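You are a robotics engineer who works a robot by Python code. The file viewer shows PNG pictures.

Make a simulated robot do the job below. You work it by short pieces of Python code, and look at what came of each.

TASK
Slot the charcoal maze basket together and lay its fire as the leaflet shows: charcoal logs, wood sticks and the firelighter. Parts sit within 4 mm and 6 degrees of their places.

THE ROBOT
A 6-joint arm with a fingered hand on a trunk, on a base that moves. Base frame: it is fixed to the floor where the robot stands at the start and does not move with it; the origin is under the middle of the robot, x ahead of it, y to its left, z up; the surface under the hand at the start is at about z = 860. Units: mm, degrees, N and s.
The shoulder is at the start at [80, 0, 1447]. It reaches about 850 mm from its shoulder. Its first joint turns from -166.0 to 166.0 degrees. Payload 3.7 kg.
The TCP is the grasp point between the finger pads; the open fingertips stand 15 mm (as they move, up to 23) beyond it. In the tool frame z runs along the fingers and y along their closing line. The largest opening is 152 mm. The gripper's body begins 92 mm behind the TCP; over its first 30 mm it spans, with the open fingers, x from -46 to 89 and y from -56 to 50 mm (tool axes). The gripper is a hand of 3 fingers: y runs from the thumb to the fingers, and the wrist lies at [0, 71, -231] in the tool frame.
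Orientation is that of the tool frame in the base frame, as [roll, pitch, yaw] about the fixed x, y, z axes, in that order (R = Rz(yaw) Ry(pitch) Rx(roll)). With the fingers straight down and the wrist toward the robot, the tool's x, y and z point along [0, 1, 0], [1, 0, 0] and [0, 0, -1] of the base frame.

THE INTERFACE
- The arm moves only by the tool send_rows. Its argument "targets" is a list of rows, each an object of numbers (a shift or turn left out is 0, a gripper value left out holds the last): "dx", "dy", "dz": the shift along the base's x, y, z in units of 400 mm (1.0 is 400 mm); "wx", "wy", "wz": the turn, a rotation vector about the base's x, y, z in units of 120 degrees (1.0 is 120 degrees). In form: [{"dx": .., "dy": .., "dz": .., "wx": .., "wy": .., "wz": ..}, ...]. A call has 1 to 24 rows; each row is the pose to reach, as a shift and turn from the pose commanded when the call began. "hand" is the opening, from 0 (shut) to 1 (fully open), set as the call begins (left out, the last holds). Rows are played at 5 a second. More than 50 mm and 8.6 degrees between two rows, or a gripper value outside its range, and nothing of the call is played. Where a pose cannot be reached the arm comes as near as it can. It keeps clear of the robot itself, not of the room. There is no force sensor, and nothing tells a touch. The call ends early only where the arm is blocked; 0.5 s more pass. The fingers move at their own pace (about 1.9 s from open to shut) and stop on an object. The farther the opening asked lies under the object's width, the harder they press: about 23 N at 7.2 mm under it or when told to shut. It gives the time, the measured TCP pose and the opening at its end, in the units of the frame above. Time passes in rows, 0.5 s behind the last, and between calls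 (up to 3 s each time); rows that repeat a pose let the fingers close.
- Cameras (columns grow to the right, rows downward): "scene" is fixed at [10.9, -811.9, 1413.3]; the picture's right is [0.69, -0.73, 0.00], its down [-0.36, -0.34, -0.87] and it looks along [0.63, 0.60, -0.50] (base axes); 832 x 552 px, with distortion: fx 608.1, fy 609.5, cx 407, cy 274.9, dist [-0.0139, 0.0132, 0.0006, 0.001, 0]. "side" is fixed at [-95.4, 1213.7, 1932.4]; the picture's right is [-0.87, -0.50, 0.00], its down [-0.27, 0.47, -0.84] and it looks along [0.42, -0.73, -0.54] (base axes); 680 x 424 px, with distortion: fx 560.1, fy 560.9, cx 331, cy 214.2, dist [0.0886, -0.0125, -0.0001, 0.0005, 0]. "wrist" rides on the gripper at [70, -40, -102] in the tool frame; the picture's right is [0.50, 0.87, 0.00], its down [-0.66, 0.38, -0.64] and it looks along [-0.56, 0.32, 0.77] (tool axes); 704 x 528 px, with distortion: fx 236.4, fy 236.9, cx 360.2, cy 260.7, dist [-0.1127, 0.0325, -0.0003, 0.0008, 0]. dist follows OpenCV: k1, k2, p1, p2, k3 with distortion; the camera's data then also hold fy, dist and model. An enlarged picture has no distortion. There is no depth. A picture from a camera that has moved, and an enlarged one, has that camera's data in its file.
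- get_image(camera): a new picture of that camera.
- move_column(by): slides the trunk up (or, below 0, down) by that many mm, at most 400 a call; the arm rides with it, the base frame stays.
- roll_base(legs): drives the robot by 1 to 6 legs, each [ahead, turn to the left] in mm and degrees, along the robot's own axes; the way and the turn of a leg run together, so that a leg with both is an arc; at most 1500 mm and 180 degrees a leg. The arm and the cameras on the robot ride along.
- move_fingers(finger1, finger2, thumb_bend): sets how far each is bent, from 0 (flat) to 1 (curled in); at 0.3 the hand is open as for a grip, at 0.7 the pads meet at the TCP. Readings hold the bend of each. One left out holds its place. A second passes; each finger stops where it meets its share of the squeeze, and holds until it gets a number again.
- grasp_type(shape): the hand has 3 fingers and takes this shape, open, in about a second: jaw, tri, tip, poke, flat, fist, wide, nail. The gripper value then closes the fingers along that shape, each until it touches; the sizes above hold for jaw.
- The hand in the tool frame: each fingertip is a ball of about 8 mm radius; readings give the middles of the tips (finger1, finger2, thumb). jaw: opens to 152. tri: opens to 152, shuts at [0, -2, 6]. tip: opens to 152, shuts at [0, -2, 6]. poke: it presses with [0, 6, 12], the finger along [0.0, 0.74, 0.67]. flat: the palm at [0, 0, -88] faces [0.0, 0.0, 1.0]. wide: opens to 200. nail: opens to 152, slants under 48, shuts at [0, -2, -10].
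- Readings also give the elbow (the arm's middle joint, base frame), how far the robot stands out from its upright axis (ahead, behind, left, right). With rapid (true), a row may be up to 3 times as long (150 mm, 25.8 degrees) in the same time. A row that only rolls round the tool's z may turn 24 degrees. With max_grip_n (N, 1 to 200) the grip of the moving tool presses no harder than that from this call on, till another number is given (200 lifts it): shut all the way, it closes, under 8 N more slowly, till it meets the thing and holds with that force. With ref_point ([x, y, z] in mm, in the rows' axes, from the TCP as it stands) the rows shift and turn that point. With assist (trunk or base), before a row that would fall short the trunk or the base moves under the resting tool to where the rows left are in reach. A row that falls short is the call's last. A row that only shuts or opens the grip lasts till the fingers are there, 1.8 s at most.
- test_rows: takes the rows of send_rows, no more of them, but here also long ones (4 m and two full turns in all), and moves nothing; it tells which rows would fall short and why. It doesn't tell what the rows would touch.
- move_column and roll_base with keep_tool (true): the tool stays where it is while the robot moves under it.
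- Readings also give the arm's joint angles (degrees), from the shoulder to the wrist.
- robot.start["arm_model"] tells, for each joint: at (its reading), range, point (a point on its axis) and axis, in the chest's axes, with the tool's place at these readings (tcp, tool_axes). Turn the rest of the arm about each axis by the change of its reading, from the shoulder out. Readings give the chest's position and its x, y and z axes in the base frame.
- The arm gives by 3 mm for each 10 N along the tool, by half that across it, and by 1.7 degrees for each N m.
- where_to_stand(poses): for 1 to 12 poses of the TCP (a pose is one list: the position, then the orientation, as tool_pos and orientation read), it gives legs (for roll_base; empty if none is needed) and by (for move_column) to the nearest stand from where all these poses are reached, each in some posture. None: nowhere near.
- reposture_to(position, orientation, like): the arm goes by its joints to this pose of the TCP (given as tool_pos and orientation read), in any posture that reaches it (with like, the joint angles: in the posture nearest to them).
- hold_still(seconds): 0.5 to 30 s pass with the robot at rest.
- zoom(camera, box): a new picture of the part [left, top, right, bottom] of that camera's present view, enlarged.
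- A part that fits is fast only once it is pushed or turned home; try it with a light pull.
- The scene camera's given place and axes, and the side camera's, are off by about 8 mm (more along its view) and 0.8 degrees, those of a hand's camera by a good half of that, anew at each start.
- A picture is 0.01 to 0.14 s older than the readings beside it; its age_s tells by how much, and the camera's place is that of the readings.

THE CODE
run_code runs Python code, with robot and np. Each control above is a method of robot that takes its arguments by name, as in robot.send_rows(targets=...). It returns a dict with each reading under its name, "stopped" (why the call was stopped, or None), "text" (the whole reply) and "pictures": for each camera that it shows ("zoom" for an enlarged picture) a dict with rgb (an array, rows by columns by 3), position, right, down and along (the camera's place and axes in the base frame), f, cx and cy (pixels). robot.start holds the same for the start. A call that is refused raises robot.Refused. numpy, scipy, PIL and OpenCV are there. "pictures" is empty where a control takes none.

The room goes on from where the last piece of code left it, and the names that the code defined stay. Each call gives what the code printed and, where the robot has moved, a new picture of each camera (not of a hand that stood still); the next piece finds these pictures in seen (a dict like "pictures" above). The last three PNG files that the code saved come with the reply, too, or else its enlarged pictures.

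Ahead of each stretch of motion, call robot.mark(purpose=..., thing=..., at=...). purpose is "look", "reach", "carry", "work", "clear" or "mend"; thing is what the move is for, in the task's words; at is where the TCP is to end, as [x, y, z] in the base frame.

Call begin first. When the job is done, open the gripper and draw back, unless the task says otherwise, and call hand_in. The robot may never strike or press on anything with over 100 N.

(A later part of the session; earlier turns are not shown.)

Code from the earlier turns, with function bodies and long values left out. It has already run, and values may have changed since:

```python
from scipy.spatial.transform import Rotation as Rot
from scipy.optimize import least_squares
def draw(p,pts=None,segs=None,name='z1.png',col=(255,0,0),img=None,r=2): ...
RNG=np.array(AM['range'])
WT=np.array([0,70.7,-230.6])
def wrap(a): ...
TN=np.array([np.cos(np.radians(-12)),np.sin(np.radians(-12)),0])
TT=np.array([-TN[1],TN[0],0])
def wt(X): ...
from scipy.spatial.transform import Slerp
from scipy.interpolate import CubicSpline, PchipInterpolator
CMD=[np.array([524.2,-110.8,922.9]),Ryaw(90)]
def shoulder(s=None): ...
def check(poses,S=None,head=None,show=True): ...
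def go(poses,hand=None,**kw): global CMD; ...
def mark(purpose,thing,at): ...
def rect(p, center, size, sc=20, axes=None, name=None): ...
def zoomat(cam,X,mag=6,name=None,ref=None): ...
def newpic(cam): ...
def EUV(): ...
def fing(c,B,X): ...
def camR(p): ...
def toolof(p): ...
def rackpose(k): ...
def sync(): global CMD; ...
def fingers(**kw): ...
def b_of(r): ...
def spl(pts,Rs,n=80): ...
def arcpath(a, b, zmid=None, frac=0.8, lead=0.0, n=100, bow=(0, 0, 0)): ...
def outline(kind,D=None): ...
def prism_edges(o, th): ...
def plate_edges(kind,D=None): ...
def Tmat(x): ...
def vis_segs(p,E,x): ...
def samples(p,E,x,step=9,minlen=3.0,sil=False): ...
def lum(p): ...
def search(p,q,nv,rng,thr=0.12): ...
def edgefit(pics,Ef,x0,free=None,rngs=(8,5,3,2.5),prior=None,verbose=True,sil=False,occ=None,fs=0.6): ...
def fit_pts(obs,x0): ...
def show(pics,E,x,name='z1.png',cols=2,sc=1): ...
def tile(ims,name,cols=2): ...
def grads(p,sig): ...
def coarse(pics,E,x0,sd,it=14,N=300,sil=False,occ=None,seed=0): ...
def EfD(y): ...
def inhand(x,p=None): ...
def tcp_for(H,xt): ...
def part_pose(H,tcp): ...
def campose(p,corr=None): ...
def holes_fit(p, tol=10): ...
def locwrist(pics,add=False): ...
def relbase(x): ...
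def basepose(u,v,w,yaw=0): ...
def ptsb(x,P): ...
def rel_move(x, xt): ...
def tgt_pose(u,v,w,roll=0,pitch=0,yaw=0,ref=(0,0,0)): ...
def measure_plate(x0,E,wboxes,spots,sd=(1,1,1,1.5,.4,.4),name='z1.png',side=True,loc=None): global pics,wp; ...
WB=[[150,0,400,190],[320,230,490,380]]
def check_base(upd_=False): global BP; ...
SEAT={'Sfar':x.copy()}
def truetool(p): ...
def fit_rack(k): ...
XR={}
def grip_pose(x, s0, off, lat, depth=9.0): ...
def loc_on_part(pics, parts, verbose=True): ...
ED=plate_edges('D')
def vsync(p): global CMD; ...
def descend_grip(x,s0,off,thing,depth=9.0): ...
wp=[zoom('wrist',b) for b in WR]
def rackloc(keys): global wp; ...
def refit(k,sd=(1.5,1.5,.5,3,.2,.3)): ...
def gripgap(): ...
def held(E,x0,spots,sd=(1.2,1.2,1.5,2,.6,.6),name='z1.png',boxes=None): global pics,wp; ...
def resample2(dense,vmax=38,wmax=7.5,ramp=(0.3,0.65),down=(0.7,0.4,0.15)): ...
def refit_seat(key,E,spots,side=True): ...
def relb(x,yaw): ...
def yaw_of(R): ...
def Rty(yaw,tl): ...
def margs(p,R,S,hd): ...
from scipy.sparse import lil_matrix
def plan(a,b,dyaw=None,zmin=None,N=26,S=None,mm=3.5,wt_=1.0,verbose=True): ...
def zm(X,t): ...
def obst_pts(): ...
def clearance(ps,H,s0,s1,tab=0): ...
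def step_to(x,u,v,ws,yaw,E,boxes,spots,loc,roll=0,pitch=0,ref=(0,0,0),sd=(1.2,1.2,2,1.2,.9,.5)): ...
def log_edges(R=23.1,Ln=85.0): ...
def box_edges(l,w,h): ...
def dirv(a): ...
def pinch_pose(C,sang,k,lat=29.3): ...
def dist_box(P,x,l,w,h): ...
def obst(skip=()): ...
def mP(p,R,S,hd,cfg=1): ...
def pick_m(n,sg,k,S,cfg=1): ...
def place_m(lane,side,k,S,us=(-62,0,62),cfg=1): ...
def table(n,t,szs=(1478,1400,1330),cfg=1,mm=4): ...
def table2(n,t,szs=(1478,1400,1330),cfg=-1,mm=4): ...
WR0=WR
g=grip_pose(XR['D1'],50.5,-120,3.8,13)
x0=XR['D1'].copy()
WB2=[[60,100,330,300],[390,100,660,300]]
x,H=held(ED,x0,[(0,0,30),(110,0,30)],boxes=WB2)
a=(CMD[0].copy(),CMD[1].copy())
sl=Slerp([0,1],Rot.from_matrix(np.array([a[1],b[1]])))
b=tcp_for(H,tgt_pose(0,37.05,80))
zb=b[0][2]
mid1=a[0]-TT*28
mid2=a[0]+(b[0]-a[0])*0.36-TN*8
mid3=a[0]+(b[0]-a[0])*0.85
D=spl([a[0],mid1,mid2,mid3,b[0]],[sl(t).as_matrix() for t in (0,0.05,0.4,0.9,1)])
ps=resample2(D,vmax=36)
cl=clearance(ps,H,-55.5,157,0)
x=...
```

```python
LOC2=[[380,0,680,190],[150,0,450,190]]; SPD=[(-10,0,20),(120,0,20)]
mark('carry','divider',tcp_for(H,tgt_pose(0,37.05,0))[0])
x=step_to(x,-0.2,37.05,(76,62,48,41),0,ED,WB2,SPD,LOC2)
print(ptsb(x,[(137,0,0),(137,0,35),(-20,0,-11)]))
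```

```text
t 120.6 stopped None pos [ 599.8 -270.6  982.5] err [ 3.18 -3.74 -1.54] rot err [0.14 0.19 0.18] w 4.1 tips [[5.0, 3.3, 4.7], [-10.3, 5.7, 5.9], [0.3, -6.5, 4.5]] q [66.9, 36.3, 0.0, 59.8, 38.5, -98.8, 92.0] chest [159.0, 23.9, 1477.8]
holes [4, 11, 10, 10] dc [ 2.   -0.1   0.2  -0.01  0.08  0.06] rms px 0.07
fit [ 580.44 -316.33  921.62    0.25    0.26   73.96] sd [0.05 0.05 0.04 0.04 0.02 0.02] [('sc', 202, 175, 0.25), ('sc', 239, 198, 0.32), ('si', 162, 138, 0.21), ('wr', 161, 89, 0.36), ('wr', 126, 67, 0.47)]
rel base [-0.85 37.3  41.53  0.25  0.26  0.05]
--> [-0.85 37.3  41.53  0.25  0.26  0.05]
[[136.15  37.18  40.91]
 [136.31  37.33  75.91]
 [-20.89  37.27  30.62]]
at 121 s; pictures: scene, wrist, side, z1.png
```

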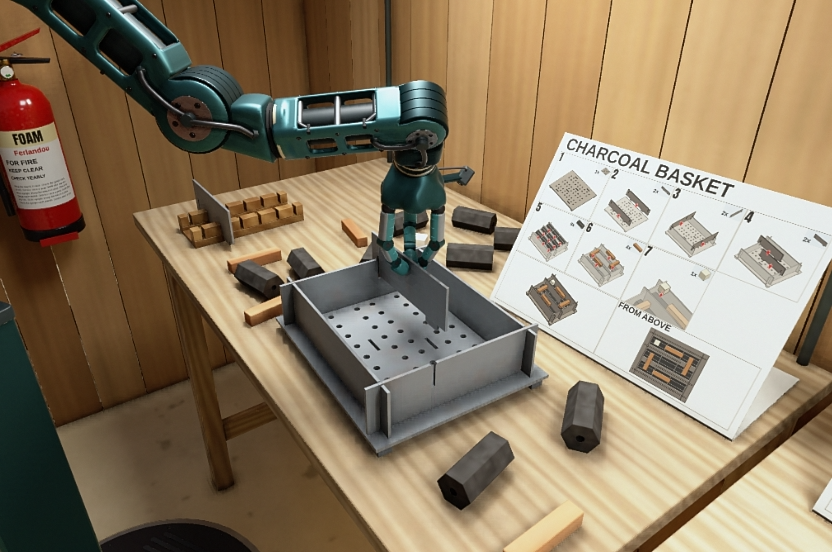

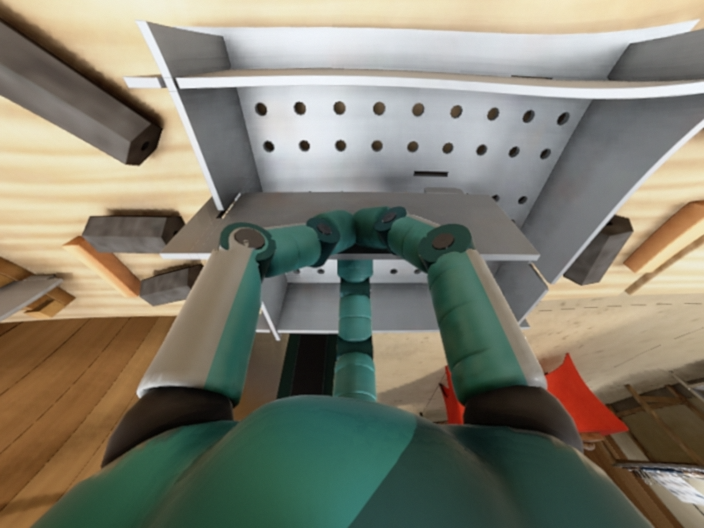

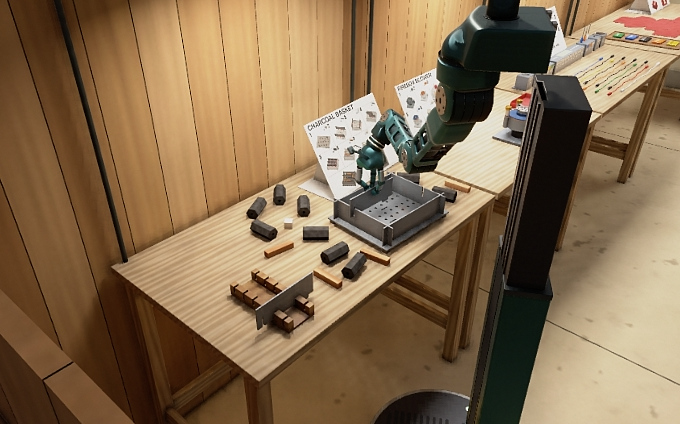

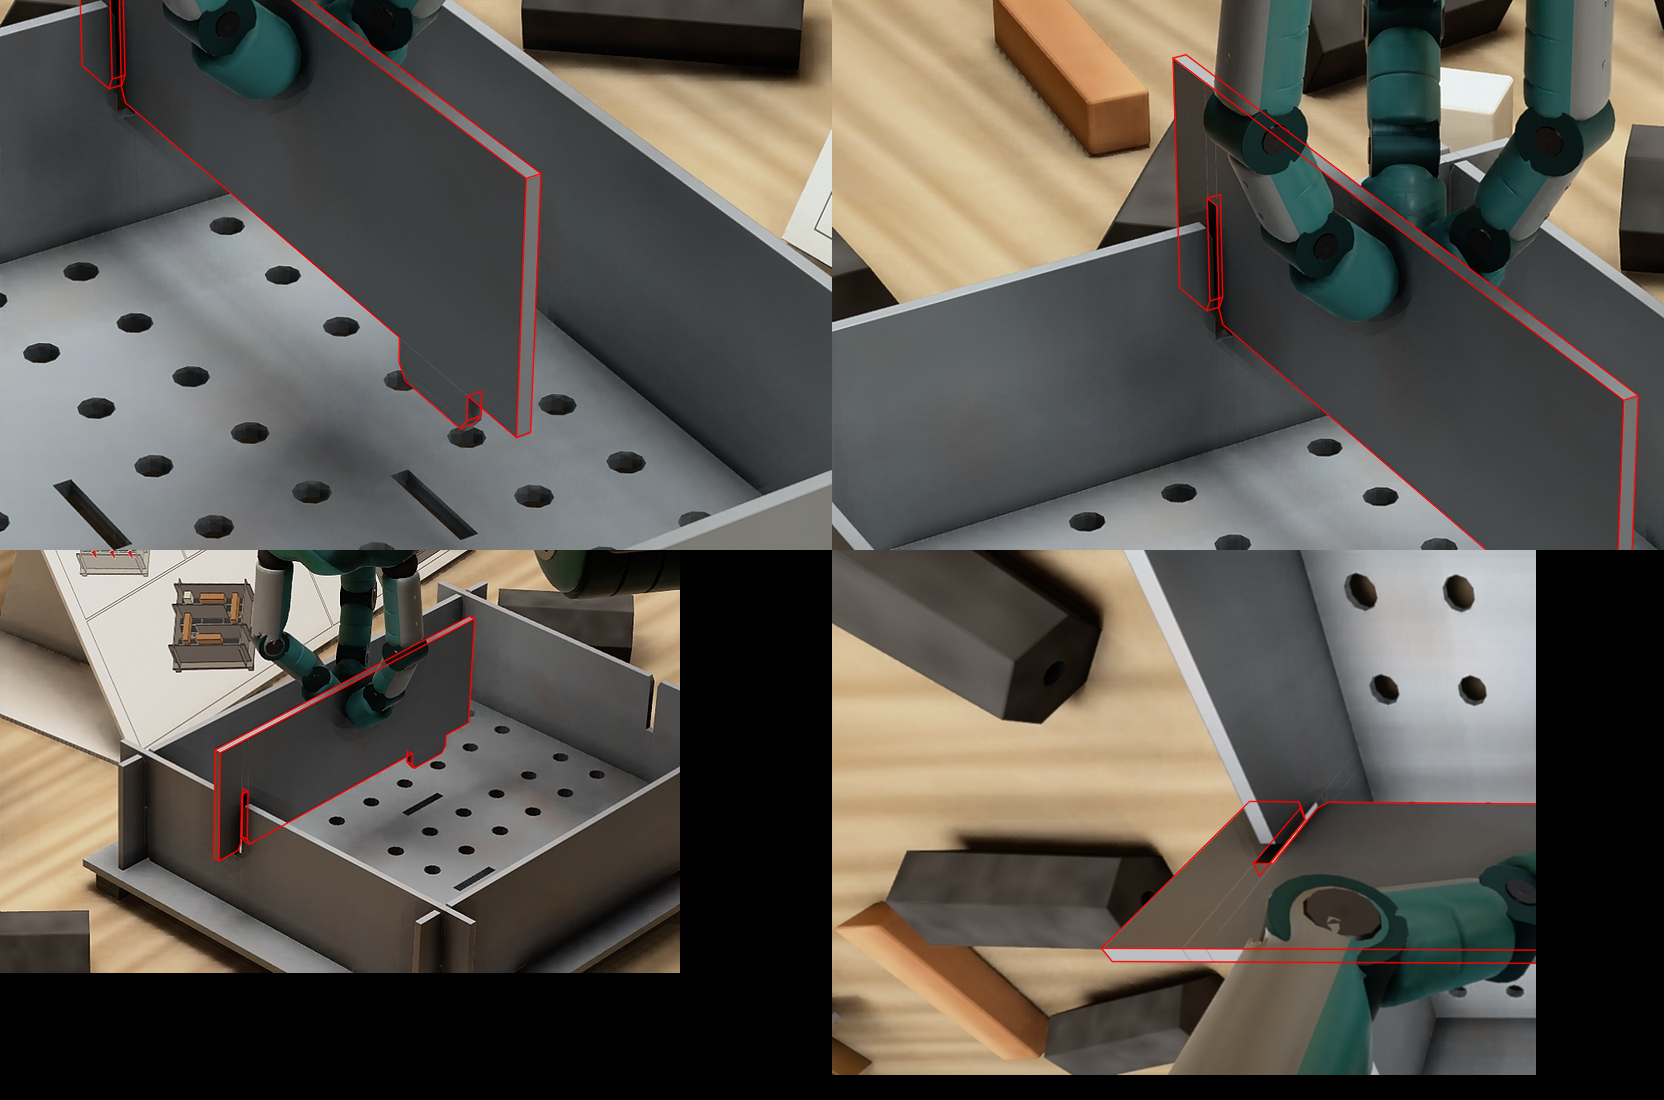

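```python
x=step_to(x,-0.2,37.05,(36,29,21,14.5),0,ED,WB2,SPD,LOC2)
print(ptsb(x,[(137,0,0),(137,0,35),(-20,0,-11)]))
```

```text
t 121.9 stopped None pos [ 599.2 -269.7  956.7] err [ 2.93 -3.32 -0.55] rot err [0.38 0.07 0.21] w 4.1 tips [[5.0, 3.3, 4.7], [-10.3, 5.7, 5.9], [0.3, -6.5, 4.5]] q [67.1, 36.5, 0.0, 53.5, 38.6, -94.1, 88.0] chest [158.9, 23.8, 1477.8]
holes [6, 14, 10, 10] dc [ 1.08  1.3   1.13 -0.    0.09  0.04] rms px 0.08
fit [ 580.18 -314.76  894.03   -0.12   -0.02   73.91] sd [0.05 0.06 0.04 0.04 0.03 0.02] [('sc', 200, 162, 0.21), ('sc', 233, 169, 0.23), ('si', 159, 128, 0.2), ('wr', 161, 66, 0.57), ('wr', 127, 67, 0.5)]
rel base [ 0.59 36.62 13.94 -0.12 -0.02  0.  ]
--> [ 0.59 36.62 13.94 -0.12 -0.02  0.  ]
[[137.59  36.61  13.98]
 [137.58  36.54  48.98]
 [-19.4   36.64   2.94]]
at 122 s; pictures: scene, wrist, side, z1.png
```

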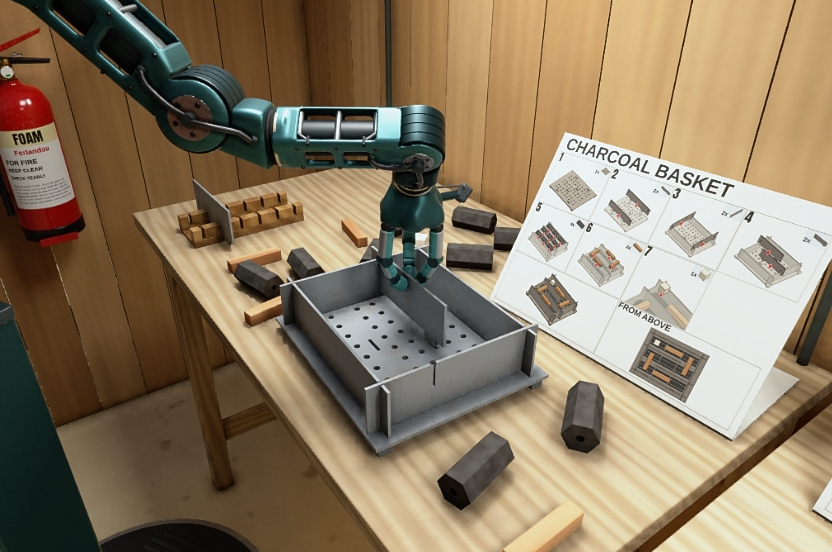

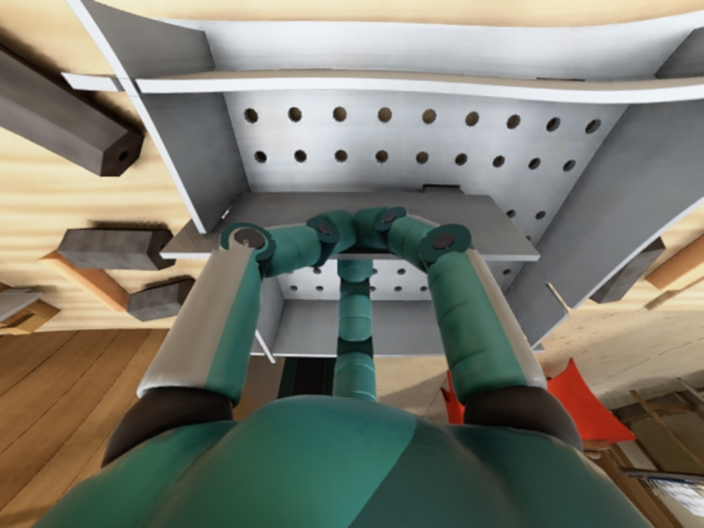

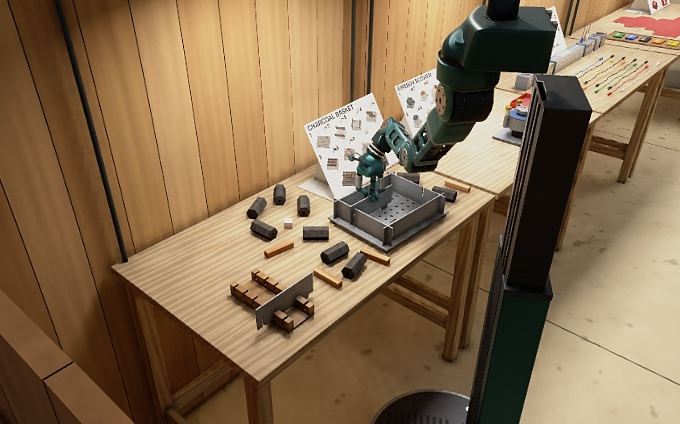

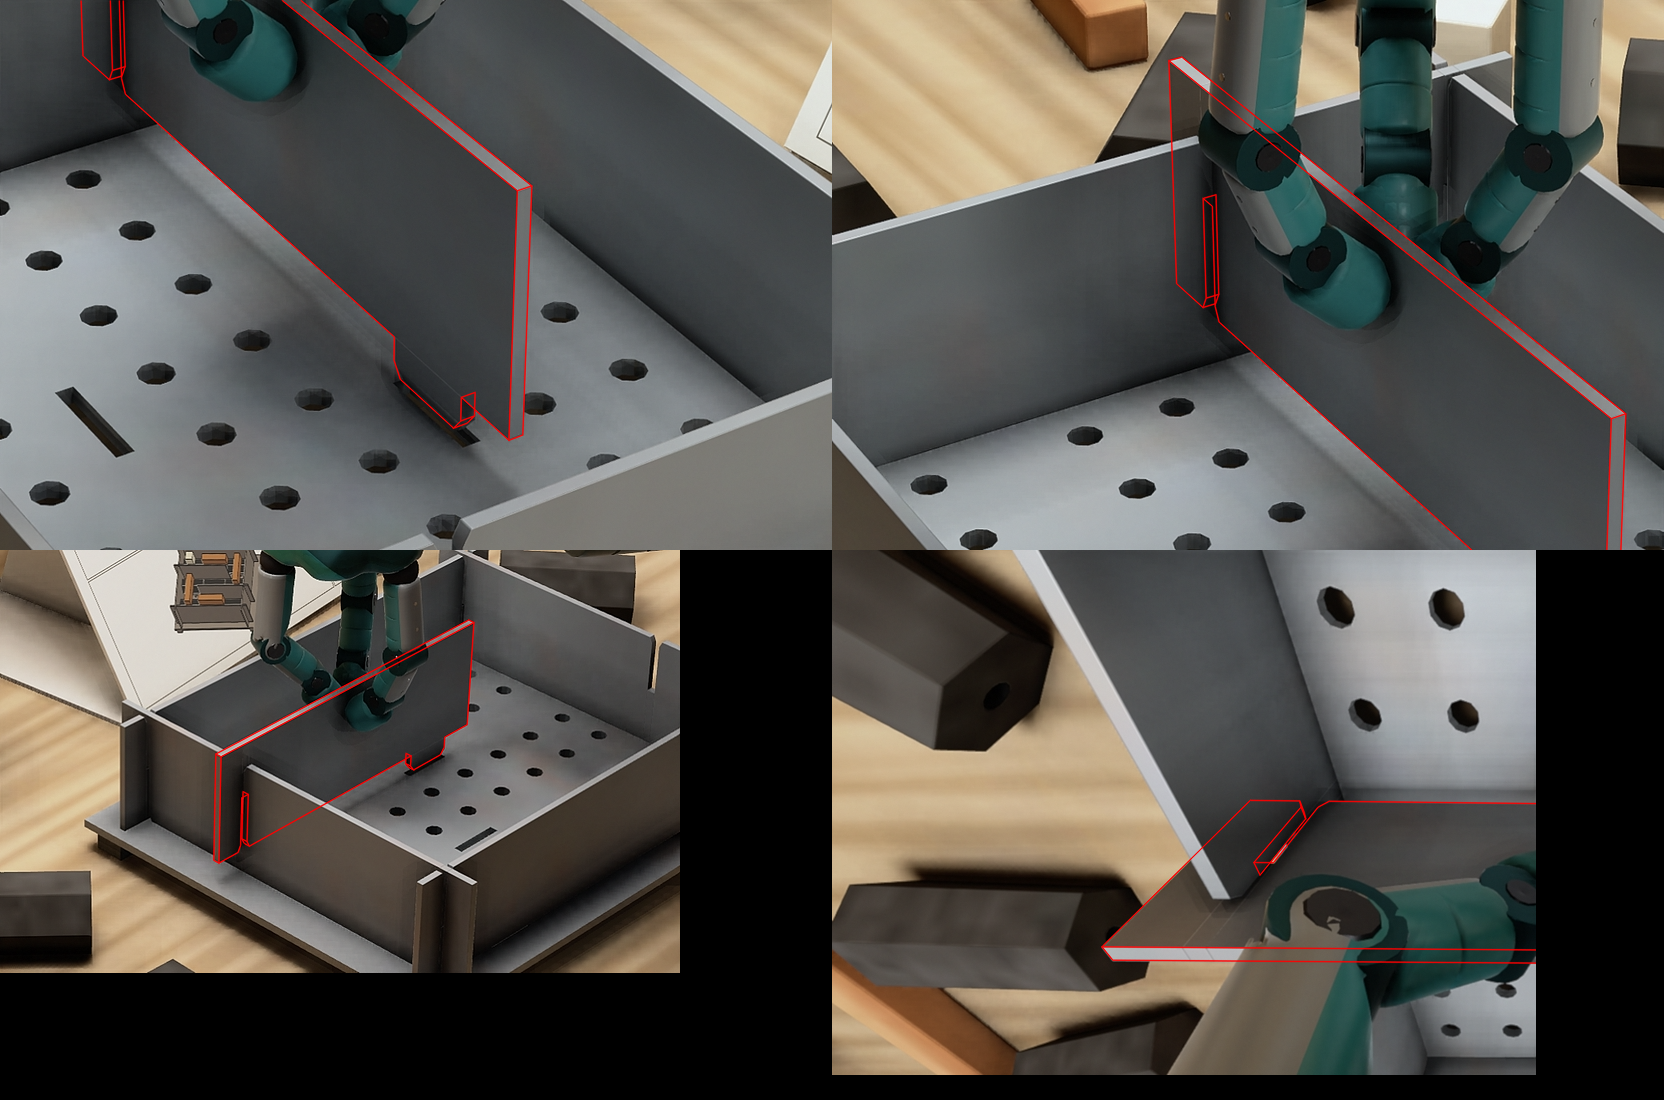

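```python
x=step_to(x,0,37.05,(11.5,8,4,0,-3),0,ED,WB2,SPD,LOC2)
print(ptsb(x,[(137,0,0),(137,0,35),(-20,0,-11)])); check_base()
```

```text
t 123.4 stopped None pos [ 598.3 -269.3  942.1] err [ 1.65 -2.21  1.81] rot err [ 0.23 -0.19  0.21] w 4.1 tips [[5.0, 3.3, 4.7], [-10.3, 5.7, 5.9], [0.3, -6.5, 4.5]] q [67.2, 37.3, 0.0, 48.6, 38.5, -90.9, 85.4] chest [157.7, 25.8, 1476.7]
holes [8, 14, 10, 10] dc [ 0.49  1.    0.8  -0.04 -0.03  0.01] rms px 0.09
fit [ 580.18 -315.13  880.02   -0.25   -0.02   73.9 ] sd [0.05 0.06 0.03 0.04 0.02 0.02] [('sc', 199, 160, 0.22), ('sc', 231, 169, 0.21), ('si', 159, 117, 0.21), ('wr', 161, 65, 0.31), ('wr', 126, 67, 0.42)]
rel base [ 0.24 36.72 -0.06 -0.25 -0.02 -0.01]
--> [ 0.24 36.72 -0.06 -0.25 -0.02 -0.01]
[[137.24  36.75  -0.01]
 [137.23  36.6   34.99]
 [-19.75  36.77 -11.07]]
base moved [0.03 0.02 0.  ] n 20 rms 0.05
at 123 s; pictures: scene, wrist, side, z1.png
```

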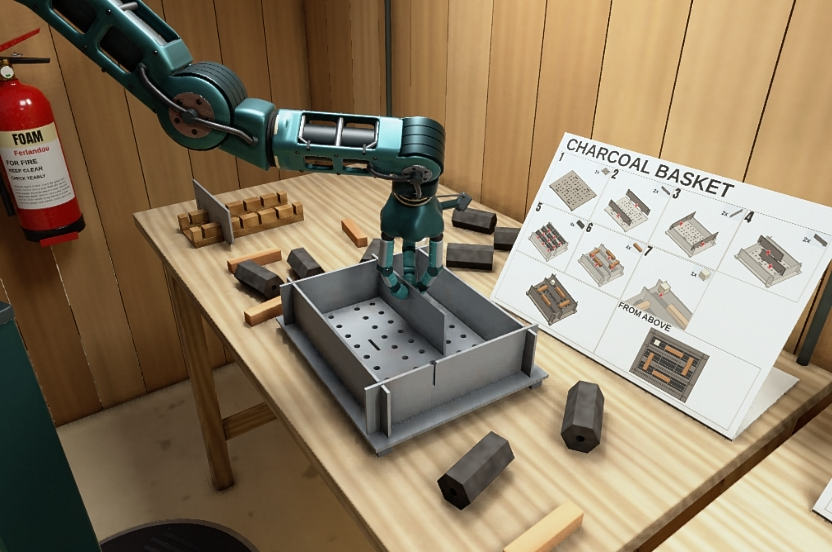

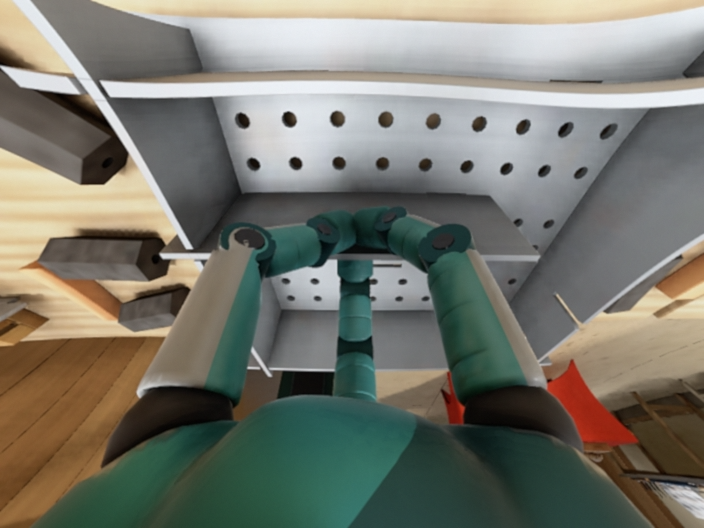

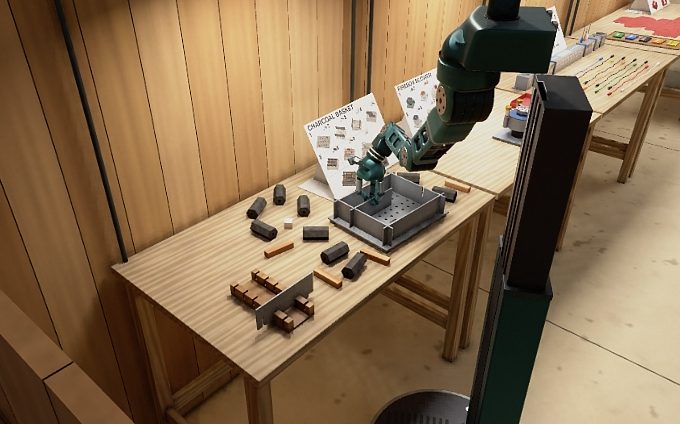

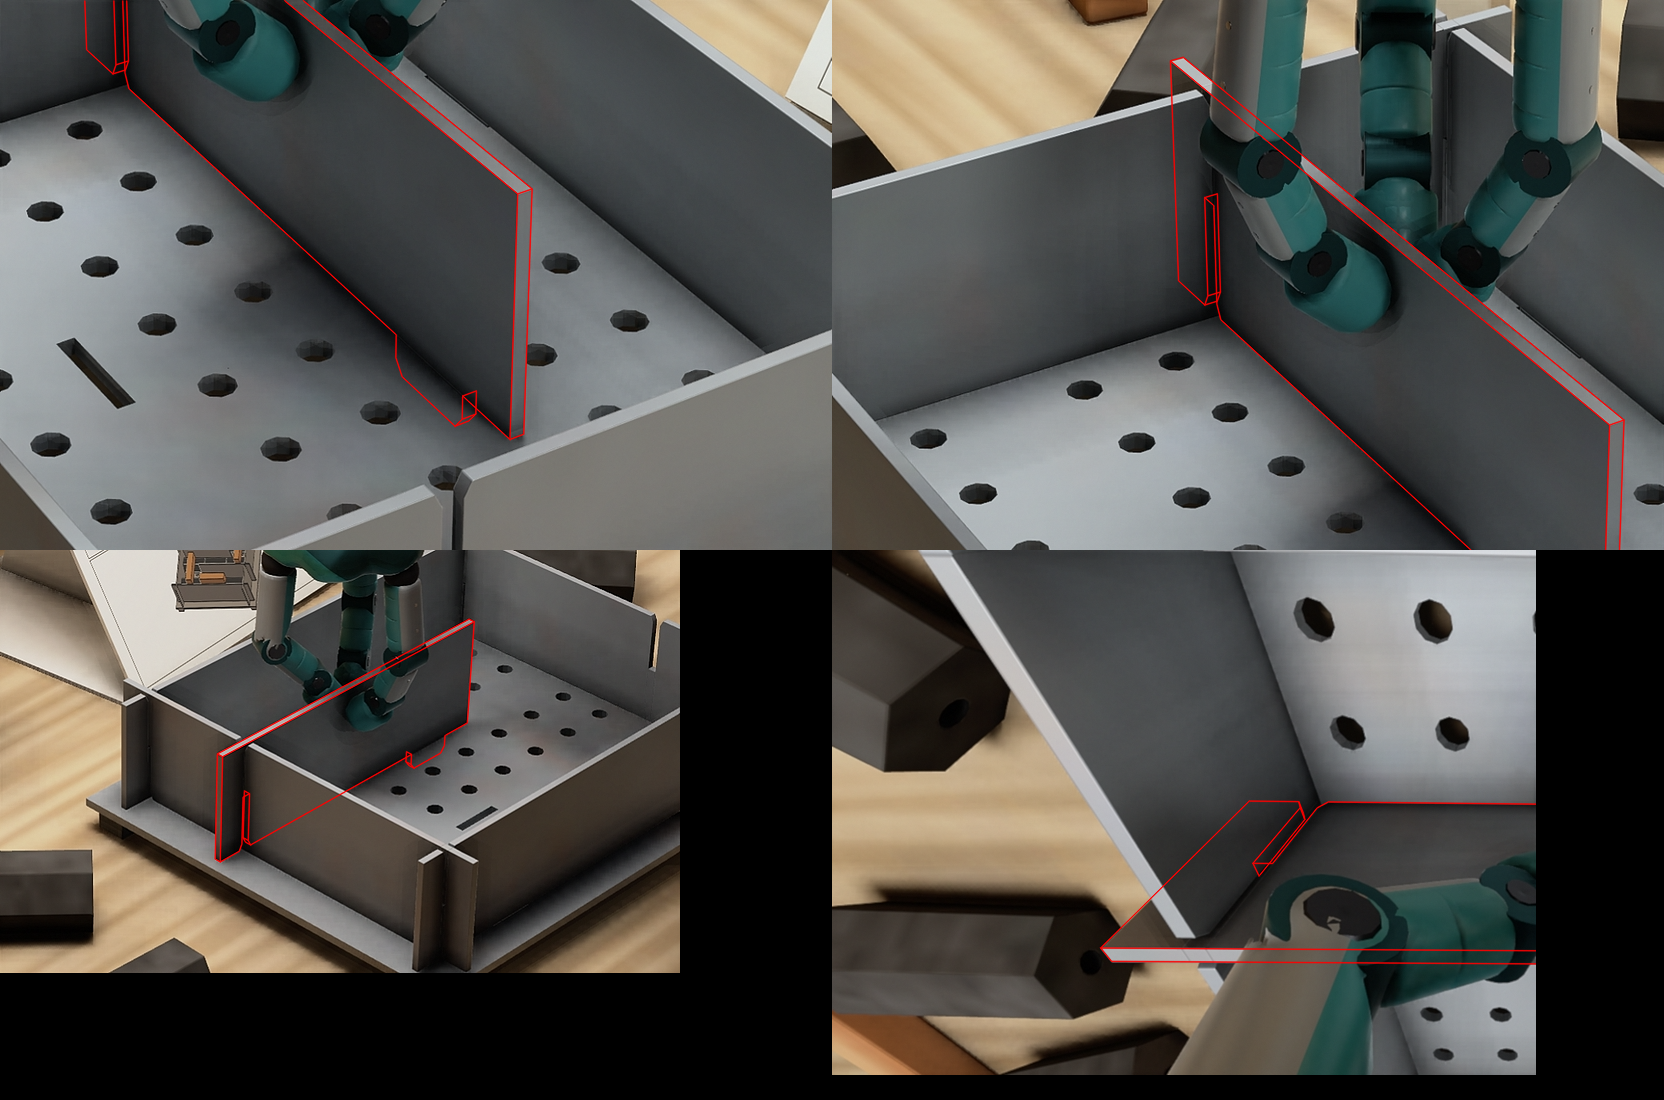

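```python
SEAT['D0']=x.copy(); vsync(wp[0])
_=refit('D2')
def low_pts(X,Hh):
    R=Rty(X[5],X[3:5]); P=np.array([(-55.5,0,0),(157,0,0),(-20,0,-11),(50,0,0)]); return (P@Hh[0].T+Hh[1])@R.T
for off in (-120,-60):
    g=grip_pose(XR['D2'],50.5,off,3.8,13); Rp,tp=Tmat(XR['D2']); Hh=(g[1].T@Rp,(tp-g[0])@g[1])
    a=(g[0]+[0,0,45],g[1]); b=tcp_for(Hh,tgt_pose(0,-37.05,92,yaw=180))
    def zm(X,t):
        L=low_pts(X,Hh); tt=wt(X[:3])[1]
        return (915+ (963-915)*np.clip((260-tt)/120,0,1))-L[:,2].min()
    D=plan(a,b,zmin=zm,N=26); ps=resample2(D); RACKLEFT=[]; print(off,len(ps),clearance(ps,Hh,-55.5,157,6)); print([tuple(np.r_[wt(p[0])[:2],p[0][2]].astype(int)) for p in ps[::3]])
```

```text
fit [578.12 223.6  876.31  -0.05  -0.12  77.69] sd [0.07 0.09 0.09 0.08 0.05 0.02] [('sc', 196, 157, 0.28), ('si', 146, 128, 0.38), ('si', 188, 167, 0.19)]
plan dyaw 176 max tilt 17.7 min margin 3.4 len 838
-120 28 [20, 24, 29, 35, 40, 45, 53, 71, 74, 71, 65, 56, 56, 56, 26, 7, 12, 13, 14, 16, 17, 18, 19, 17, 18, 17, 16, 16]
[(np.int64(138), np.int64(381), np.int64(986)), (np.int64(208), np.int64(314), np.int64(1003)), (np.int64(286), np.int64(234), np.int64(1022)), (np.int64(352), np.int64(148), np.int64(1038)), (np.int64(386), np.int64(62), np.int64(1048)), (np.int64(385), np.int64(-21), np.int64(1049)), (np.int64(353), np.int64(-99), np.int64(1041)), (np.int64(295), np.int64(-165), np.int64(1035)), (np.int64(202), np.int64(-215), np.int64(1036)), (np.int64(159), np.int64(-232), np.int64(1035))]
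plan dyaw 176 max tilt 6.5 min margin -0.1 len 805
-60 27 [20, 22, 21, 18, 15, 13, 11, 11, 29, 39, 51, 53, 57, 55, 56, 15, 9, 13, 15, 17, 18, 18, 21, 23, 17, 16, 16]
[(np.int64(131), np.int64(385), np.int64(986)), (np.int64(218), np.int64(353), np.int64(987)), (np.int64(283), np.int64(293), np.int64(984)), (np.int64(316), np.int64(207), np.int64(1003)), (np.int64(353), np.int64(111), np.int64(1034)), (np.int64(346), np.int64(11), np.int64(1033)), (np.int64(275), np.int64(-71), np.int64(1035)), (np.int64(217), np.int64(-149), np.int64(1037)), (np.int64(175), np.int64(-219), np.int64(1036))]
at 123 s; pictures: 449_zoom.png, 450_zoom.png, 451_zoom.png
```

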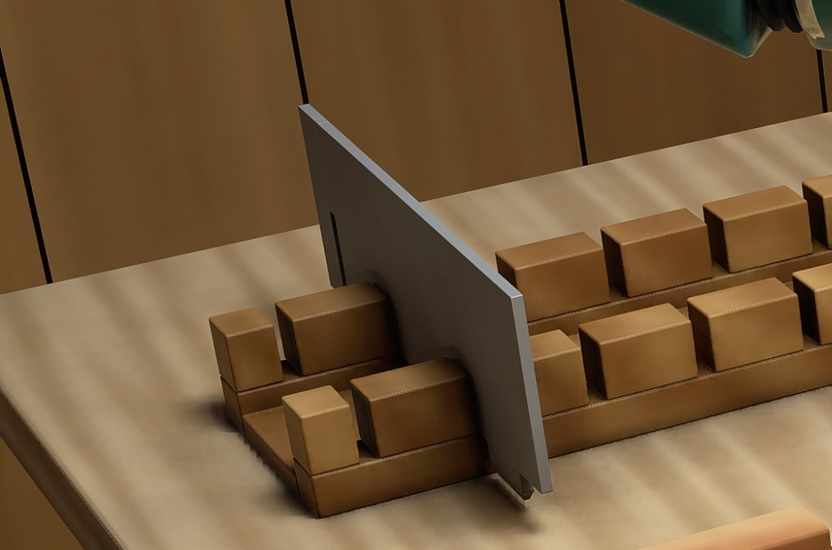

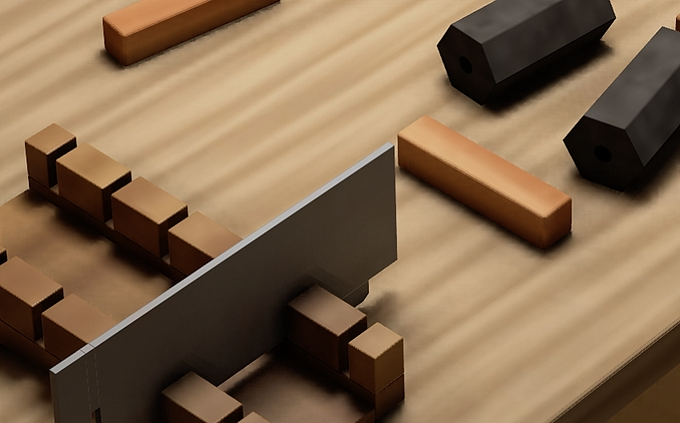

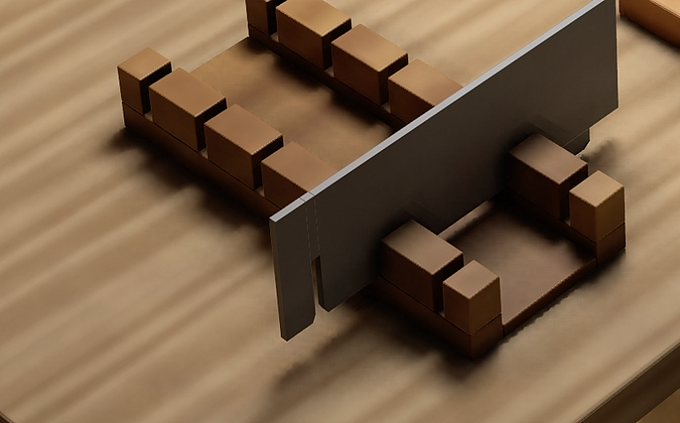

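```python
off=-60
g=grip_pose(XR['D2'],50.5,off,3.8,13); Rp,tp=Tmat(XR['D2']); Hh=(g[1].T@Rp,(tp-g[0])@g[1])
def plan2(a,b,dyaw=None,zmin=None,N=22,S=None,mm=4.5,wt_=1.0,tilt0=0,extra=None,verbose=True):
    hd=shoulder()[1]; S=shoulder()[0] if S is None else S
    ya,ta=yaw_of(a[1]); yb,tb=yaw_of(b[1])
    if dyaw is None:
        az=lambda p:np.degrees(np.arctan2(p[1]-S[1],p[0]-S[0]))
        ra=(ya-az(a[0]+a[1]@WT)+90)%360-90; rb=(yb-az(b[0]+b[1]@WT)+90)%360-90
        dyaw=rb-ra+wrap(az(b[0]+b[1]@WT)-az(a[0]+a[1]@WT))
    dyaw=wrap(yb-ya-dyaw)+dyaw
    t=np.linspace(0,1,N+1); A=np.r_[a[0],ta,ya]; B=np.r_[b[0],tb,ya+dyaw]
    X0=A+t[:,None]*(B-A)
    if zmin:
        for i in range(1,N): X0[i,2]=max(X0[i,2],zmin(X0[i],t[i]))
    sc=np.array([1/45,1/45,1/45,1/8,1/8,1/8.])
    def full(v): return np.r_[A[None],v.reshape(-1,6),B[None]]
    def res(v):
        X=full(v); r=[]
        for i in range(1,N):
            m,q=margs(X[i,:3],Rty(X[i,5],X[i,3:5]),S,hd); zm=zmin(X[i],t[i]) if zmin else 0
            sp_=lambda y,k:np.logaddexp(0,y/k)*k
            r.append(np.r_[sp_(mm-m,0.7)*1.5,sp_(zm-X[i,2],1.5)*0.6,X[i,3:5]*0.035*wt_,(X[i+1]-2*X[i]+X[i-1])*sc*6,(X[i+1]-X[i-1])*sc*0.5,extra(X[i],t[i]) if extra else 0])
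        return np.concatenate(r)
    nr=22; sp=lil_matrix((nr*(N-1),6*(N-1)))
    for i in range(N-1): sp[nr*i:nr*i+nr,max(0,6*(i-1)):min(6*(N-1),6*(i+2))]=1
    from scipy.optimize._numdiff import approx_derivative, group_columns
    spc=sp.tocsc(); gr=group_columns(spc)
    jac=lambda v:approx_derivative(res,v,method='2-point',abs_step=1e-4,sparsity=(spc,gr)).toarray()
    s=least_squares(res,X0[1:-1].ravel(),jac=jac,x_scale=np.tile(1/sc,N-1),max_nfev=150,ftol=1e-5)
    X=full(s.x); f=CubicSpline(t,X,axis=0); D=[(v[:3],Rty(v[5],v[3:5])) for v in f(np.linspace(0,1,6*N))]
    if verbose: print('plan dyaw %.0f max tilt %.1f min margin %.1f len %.0f nfev %d cost %.1f'%(dyaw,np.linalg.norm(X[:,3:5],axis=1).max(),min(margs(p,R,S,hd)[0].min() for p,R in D),np.linalg.norm(np.diff(X[:,:3],axis=0),axis=1).sum(),s.nfev,s.cost))
    return D
import time; t0=time.time()
a=(g[0]+[0,0,45],g[1]); b=tcp_for(Hh,tgt_pose(0,-37.05,92,yaw=180))
def zm(X,t):
    L=low_pts(X,Hh); tt=wt(X[:3])[1]
    return (912+min(t*60,6)+ (966-918)*np.clip((290-tt)/130,0,1))-L[:,2].min()
D=plan2(a,b,zmin=zm); ps=resample2(D); print(time.time()-t0,len(ps),clearance(ps,Hh,-55.5,157,6)); print([[int(v) for v in np.r_[wt(p[0])[:2],p[0][2]]] for p in ps[::3]])
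```

```text
plan dyaw 176 max tilt 21.0 min margin 5.1 len 881 nfev 26 cost 27.6
2.584867000579834 29 [19, 22, 26, 27, 27, 28, 29, 32, 35, 43, 68, 72, 74, 73, 64, 67, 70, 41, 25, 34, 29, 26, 28, 28, 28, 26, 18, 16, 16]
[[133, 386, 985], [227, 360, 994], [316, 317, 1004], [373, 256, 1026], [404, 179, 1053], [404, 92, 1065], [362, 0, 1063], [296, -89, 1056], [223, -172, 1045], [170, -229, 1035]]
at 123 s; pictures: none, as the robot has not moved
```

```python
def zm(X,t):
    L=low_pts(X,Hh); tt=wt(X[:3])[1]
    return (911+min(t*60,2)+ (964-913)*np.clip((200-tt)/110,0,1))-L[:,2].min()
for mm,w_ in ((2.0,2),(2.0,4),(1.0,3)):
    D=plan2(a,b,zmin=zm,mm=mm,wt_=w_); ps=resample2(D); print(len(ps),clearance(ps,Hh,-55.5,157,6)); print([[int(v) for v in np.r_[wt(p[0])[:2],p[0][2]]] for p in ps[::3]])
print(RNG)
print([margs(p,R,*shoulder())[0][[0,2]].round(0) for p,R in ps[:16]])
```

```text
plan dyaw 176 max tilt 10.6 min margin 2.3 len 814 nfev 28 cost 25.0
28 [19, 21, 21, 19, 17, 15, 13, 13, 18, 37, 40, 46, 48, 46, 53, 62, 41, 27, 30, 31, 32, 31, 28, 25, 28, 18, 16, 16]
[[132, 385, 985], [216, 353, 987], [288, 304, 986], [329, 236, 996], [356, 158, 1017], [362, 73, 1042], [329, -20, 1052], [267, -112, 1050], [196, -198, 1040], [166, -233, 1035]]
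plan dyaw 176 max tilt 8.3 min margin 2.0 len 804 nfev 40 cost 28.7
29 [19, 21, 21, 21, 19, 17, 15, 14, 13, 23, 31, 32, 38, 33, 41, 50, 62, 35, 27, 31, 33, 32, 31, 28, 25, 28, 18, 16, 16]
[[131, 386, 985], [208, 363, 988], [272, 321, 985], [308, 260, 987], [335, 189, 1000], [352, 108, 1028], [336, 13, 1048], [283, -82, 1051], [218, -170, 1044], [170, -229, 1035]]
plan dyaw 176 max tilt 6.9 min margin 1.2 len 796 nfev 39 cost 24.1
28 [19, 20, 21, 20, 19, 17, 16, 17, 22, 33, 38, 44, 38, 45, 53, 62, 38, 23, 27, 29, 30, 29, 27, 25, 28, 18, 16, 16]
[[132, 385, 985], [212, 352, 988], [279, 302, 987], [316, 234, 995], [342, 156, 1014], [351, 71, 1036], [323, -20, 1047], [264, -113, 1048], [196, -198, 1040], [166, -233, 1035]]
[[-164.  164.]
 [ -66.  124.]
 [   0.    0.]
 [   2.  147.]
 [-164.  164.]
 [-115.   55.]
 [-172.  172.]]
[array([13., 60.]), array([ 9., 52.]), array([ 6., 41.]), array([ 3., 29.]), array([ 2., 19.]), array([ 2., 11.]), array([2., 6.]), array([3., 3.]), array([2., 2.]), array([2., 1.]), array([2., 1.]), array([2., 1.]), array([2., 1.]), array([2., 1.]), array([2., 2.]), array([2., 4.])]
at 123 s; pictures: none, as the robot has not moved
```

```python
c0,R=CMD[0].copy(),CMD[1].copy(); RACKLEFT=['D2']
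g=grip_pose(XR['D2'],50.5,-60,4.3,13); hov=(g[0]+[0,0,34],g[1])
a0=(c0+[0,0,34],R)
D=plan2(a0,hov,zmin=lambda X,t:972+14*np.sin(np.pi*t),N=12)
ps=resample2(D); print(len(ps),[int(p[0][2]) for p in ps]); print(check(ps,show=False))
mark('clear','divider',a0[0])
go([(c0+[0,0,z],R) for z in (3,4,15,34)],hand=22/152)
mark('reach','divider',hov[0])
go(ps)
WR=WR0; t=rackloc(['D2'])
ims=[draw(p,None,vis_segs(p,ED,XR['D2']),name=None) for p in wp]; tile(ims,'z1.png')
```

```text
plan dyaw 63 max tilt 2.2 min margin 5.8 len 544 nfev 8 cost 8.1
18 [976, 978, 981, 983, 985, 987, 988, 989, 990, 989, 988, 987, 984, 982, 978, 975, 974, 973]
5.873263274133066
t 124.6 stopped None pos [ 597.2 -269.5  972. ] err [ 0.17 -0.45 -3.94] rot err [ 0.06 -0.06  0.08] w 22.4 tips [[17.5, 10.3, 5.8], [-16.6, 10.4, 5.2], [-0.3, -18.4, 6.8]] q [67.2, 35.7, 0.0, 58.6, 38.9, -97.5, 90.7] chest [158.0, 25.6, 1476.6]
t 128.6 stopped None pos [584.2 273.5 971. ] err [-0.42 -0.25 -2.41] rot err [-0.38  0.2  -0.29] w 22.4 tips [[17.5, 10.3, 5.8], [-16.6, 10.4, 5.2], [-0.3, -18.4, 6.8]] q [-4.7, 18.8, 0.0, 86.8, 40.1, -98.8, 104.3] chest [158.2, 26.0, 1476.6]
dc [ 0.17 -0.43  0.09  0.06  0.    0.09] true-CMD [-1.03  0.12 -1.99]
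at 129 s; pictures: scene, wrist, side, z1.png
```

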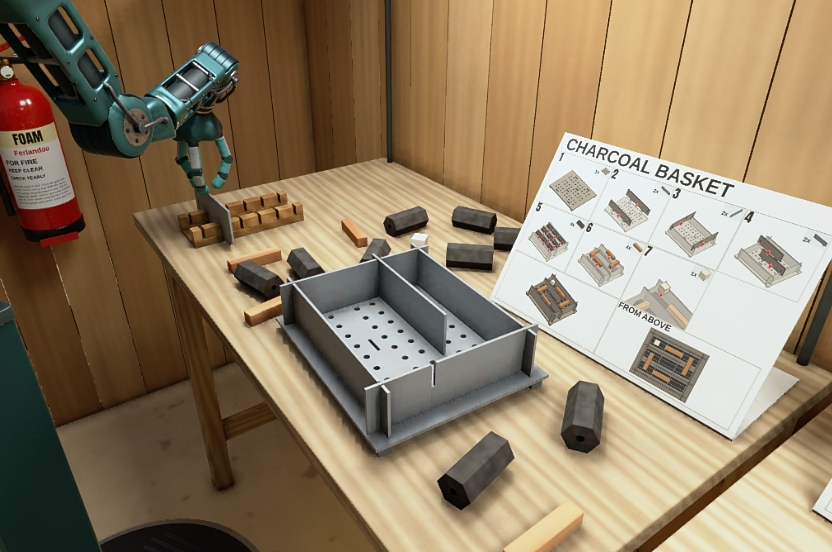

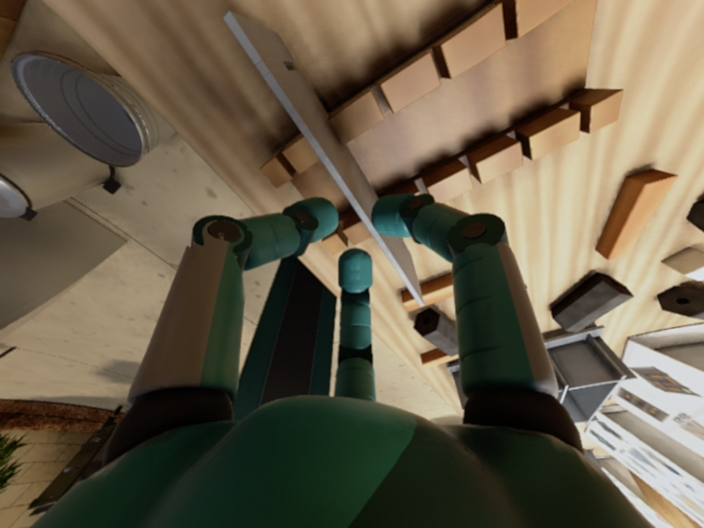

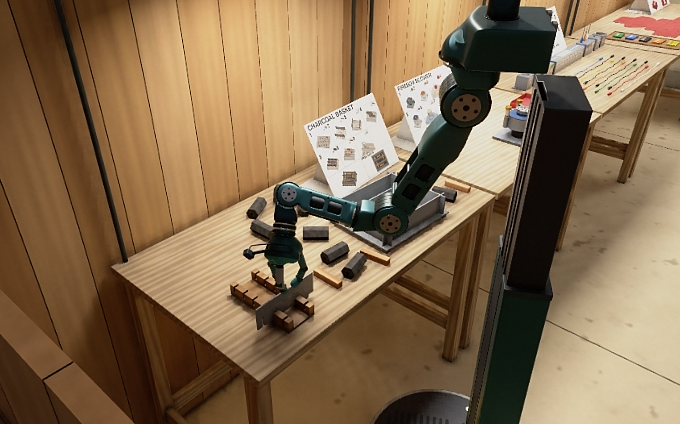

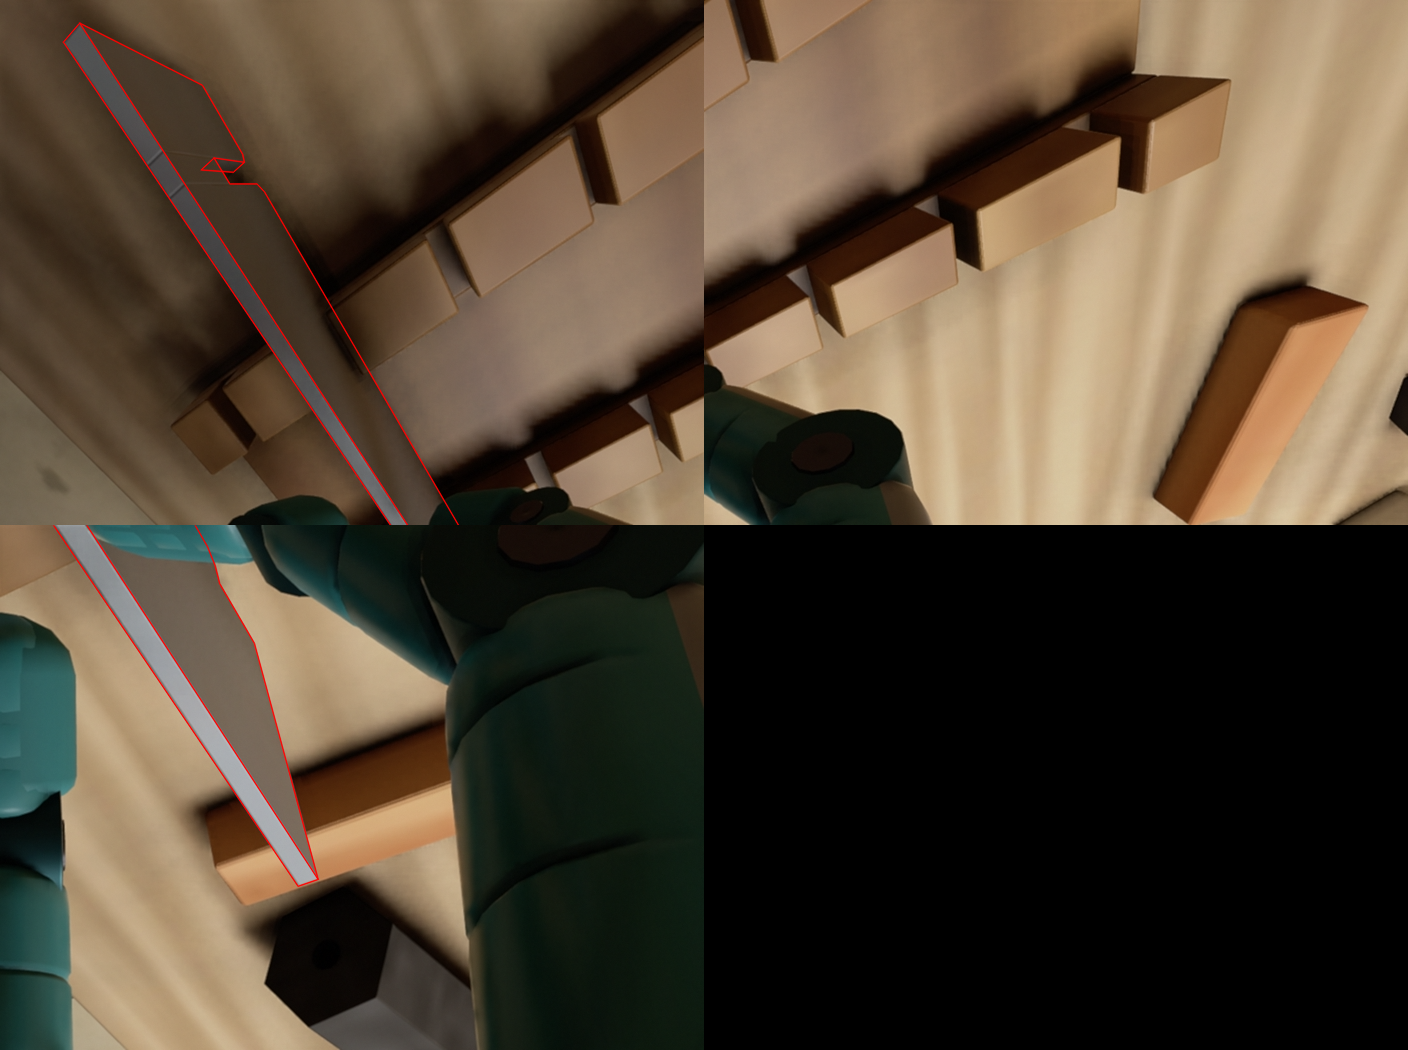

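```python
vsync(wp[0]); g=grip_pose(XR['D2'],50.5,-60,3.8,13)
mark('reach','divider',g[0])
go([(g[0]+[0,0,z],g[1]) for z in (23,11,4,0)])
go([g]*5,hand=0)
mark('carry','divider',g[0]+[0,0,45])
go([(g[0]+[0,0,z],g[1]) for z in (3,9,20,34,45)])
RACKLEFT=[]
x0=XR['D2'].copy(); x0[2]+=45
x,H=held(ED,x0,[(0,0,30),(110,0,30)],boxes=WB); show(wp,ED,x,'z2.png')
```

```text
t 129.7 stopped None pos [586.6 270.4 939.7] err [ 1.49 -3.24  0.29] rot err [-0.1  -0.03 -0.19] w 22.4 tips [[17.5, 10.3, 5.8], [-16.6, 10.4, 5.2], [-0.3, -18.4, 6.8]] q [-4.3, 18.2, 0.0, 80.7, 39.8, -93.6, 99.5] chest [158.0, 25.9, 1476.6]
t 132.1 stopped None pos [586.1 272.6 940. ] err [ 0.99 -1.04  0.59] rot err [-0.1  -0.03 -0.19] w 2.7 tips [[10.3, 5.7, 6.2], [-6.2, 3.6, 4.7], [-0.2, -6.2, 5.3]] q [-4.4, 18.1, 0.0, 80.8, 39.8, -93.5, 99.5] chest [159.0, 23.3, 1477.2]
t 134.1 stopped None pos [586.  273.3 983.9] err [ 0.89 -0.34 -0.51] rot err [ 0.   -0.   -0.19] w 2.7 tips [[10.3, 5.7, 6.2], [-6.2, 3.6, 4.7], [-0.2, -6.2, 5.3]] q [-4.6, 18.9, 0.0, 89.5, 40.6, -100.6, 105.8] chest [159.0, 23.4, 1477.3]
fit [577.16 226.7  921.2    2.06  -1.17  77.51] sd [0.07 0.11 0.09 0.07 0.07 0.02] [('sc', 198, 141, 0.3), ('sc', 198, 143, 0.24), ('si', 172, 143, 0.48)]
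fit [577.16 226.71 921.21   2.06  -1.17  77.51] sd [0.03 0.05 0.05 0.03 0.04 0.01] [('sc', 198, 142, 0.3), ('sc', 198, 146, 0.23), ('si', 172, 142, 0.49), ('wr', 185, 162, 0.2), ('wr', 134, 109, 0.32)]
TCP in part [49.61  5.44 62.22] true-CMD [-0.62  0.93  0.18] pose [577.16 226.71 921.21   2.06  -1.17  77.51]
at 134 s; pictures: scene, wrist, side, z1.png, z2.png
```

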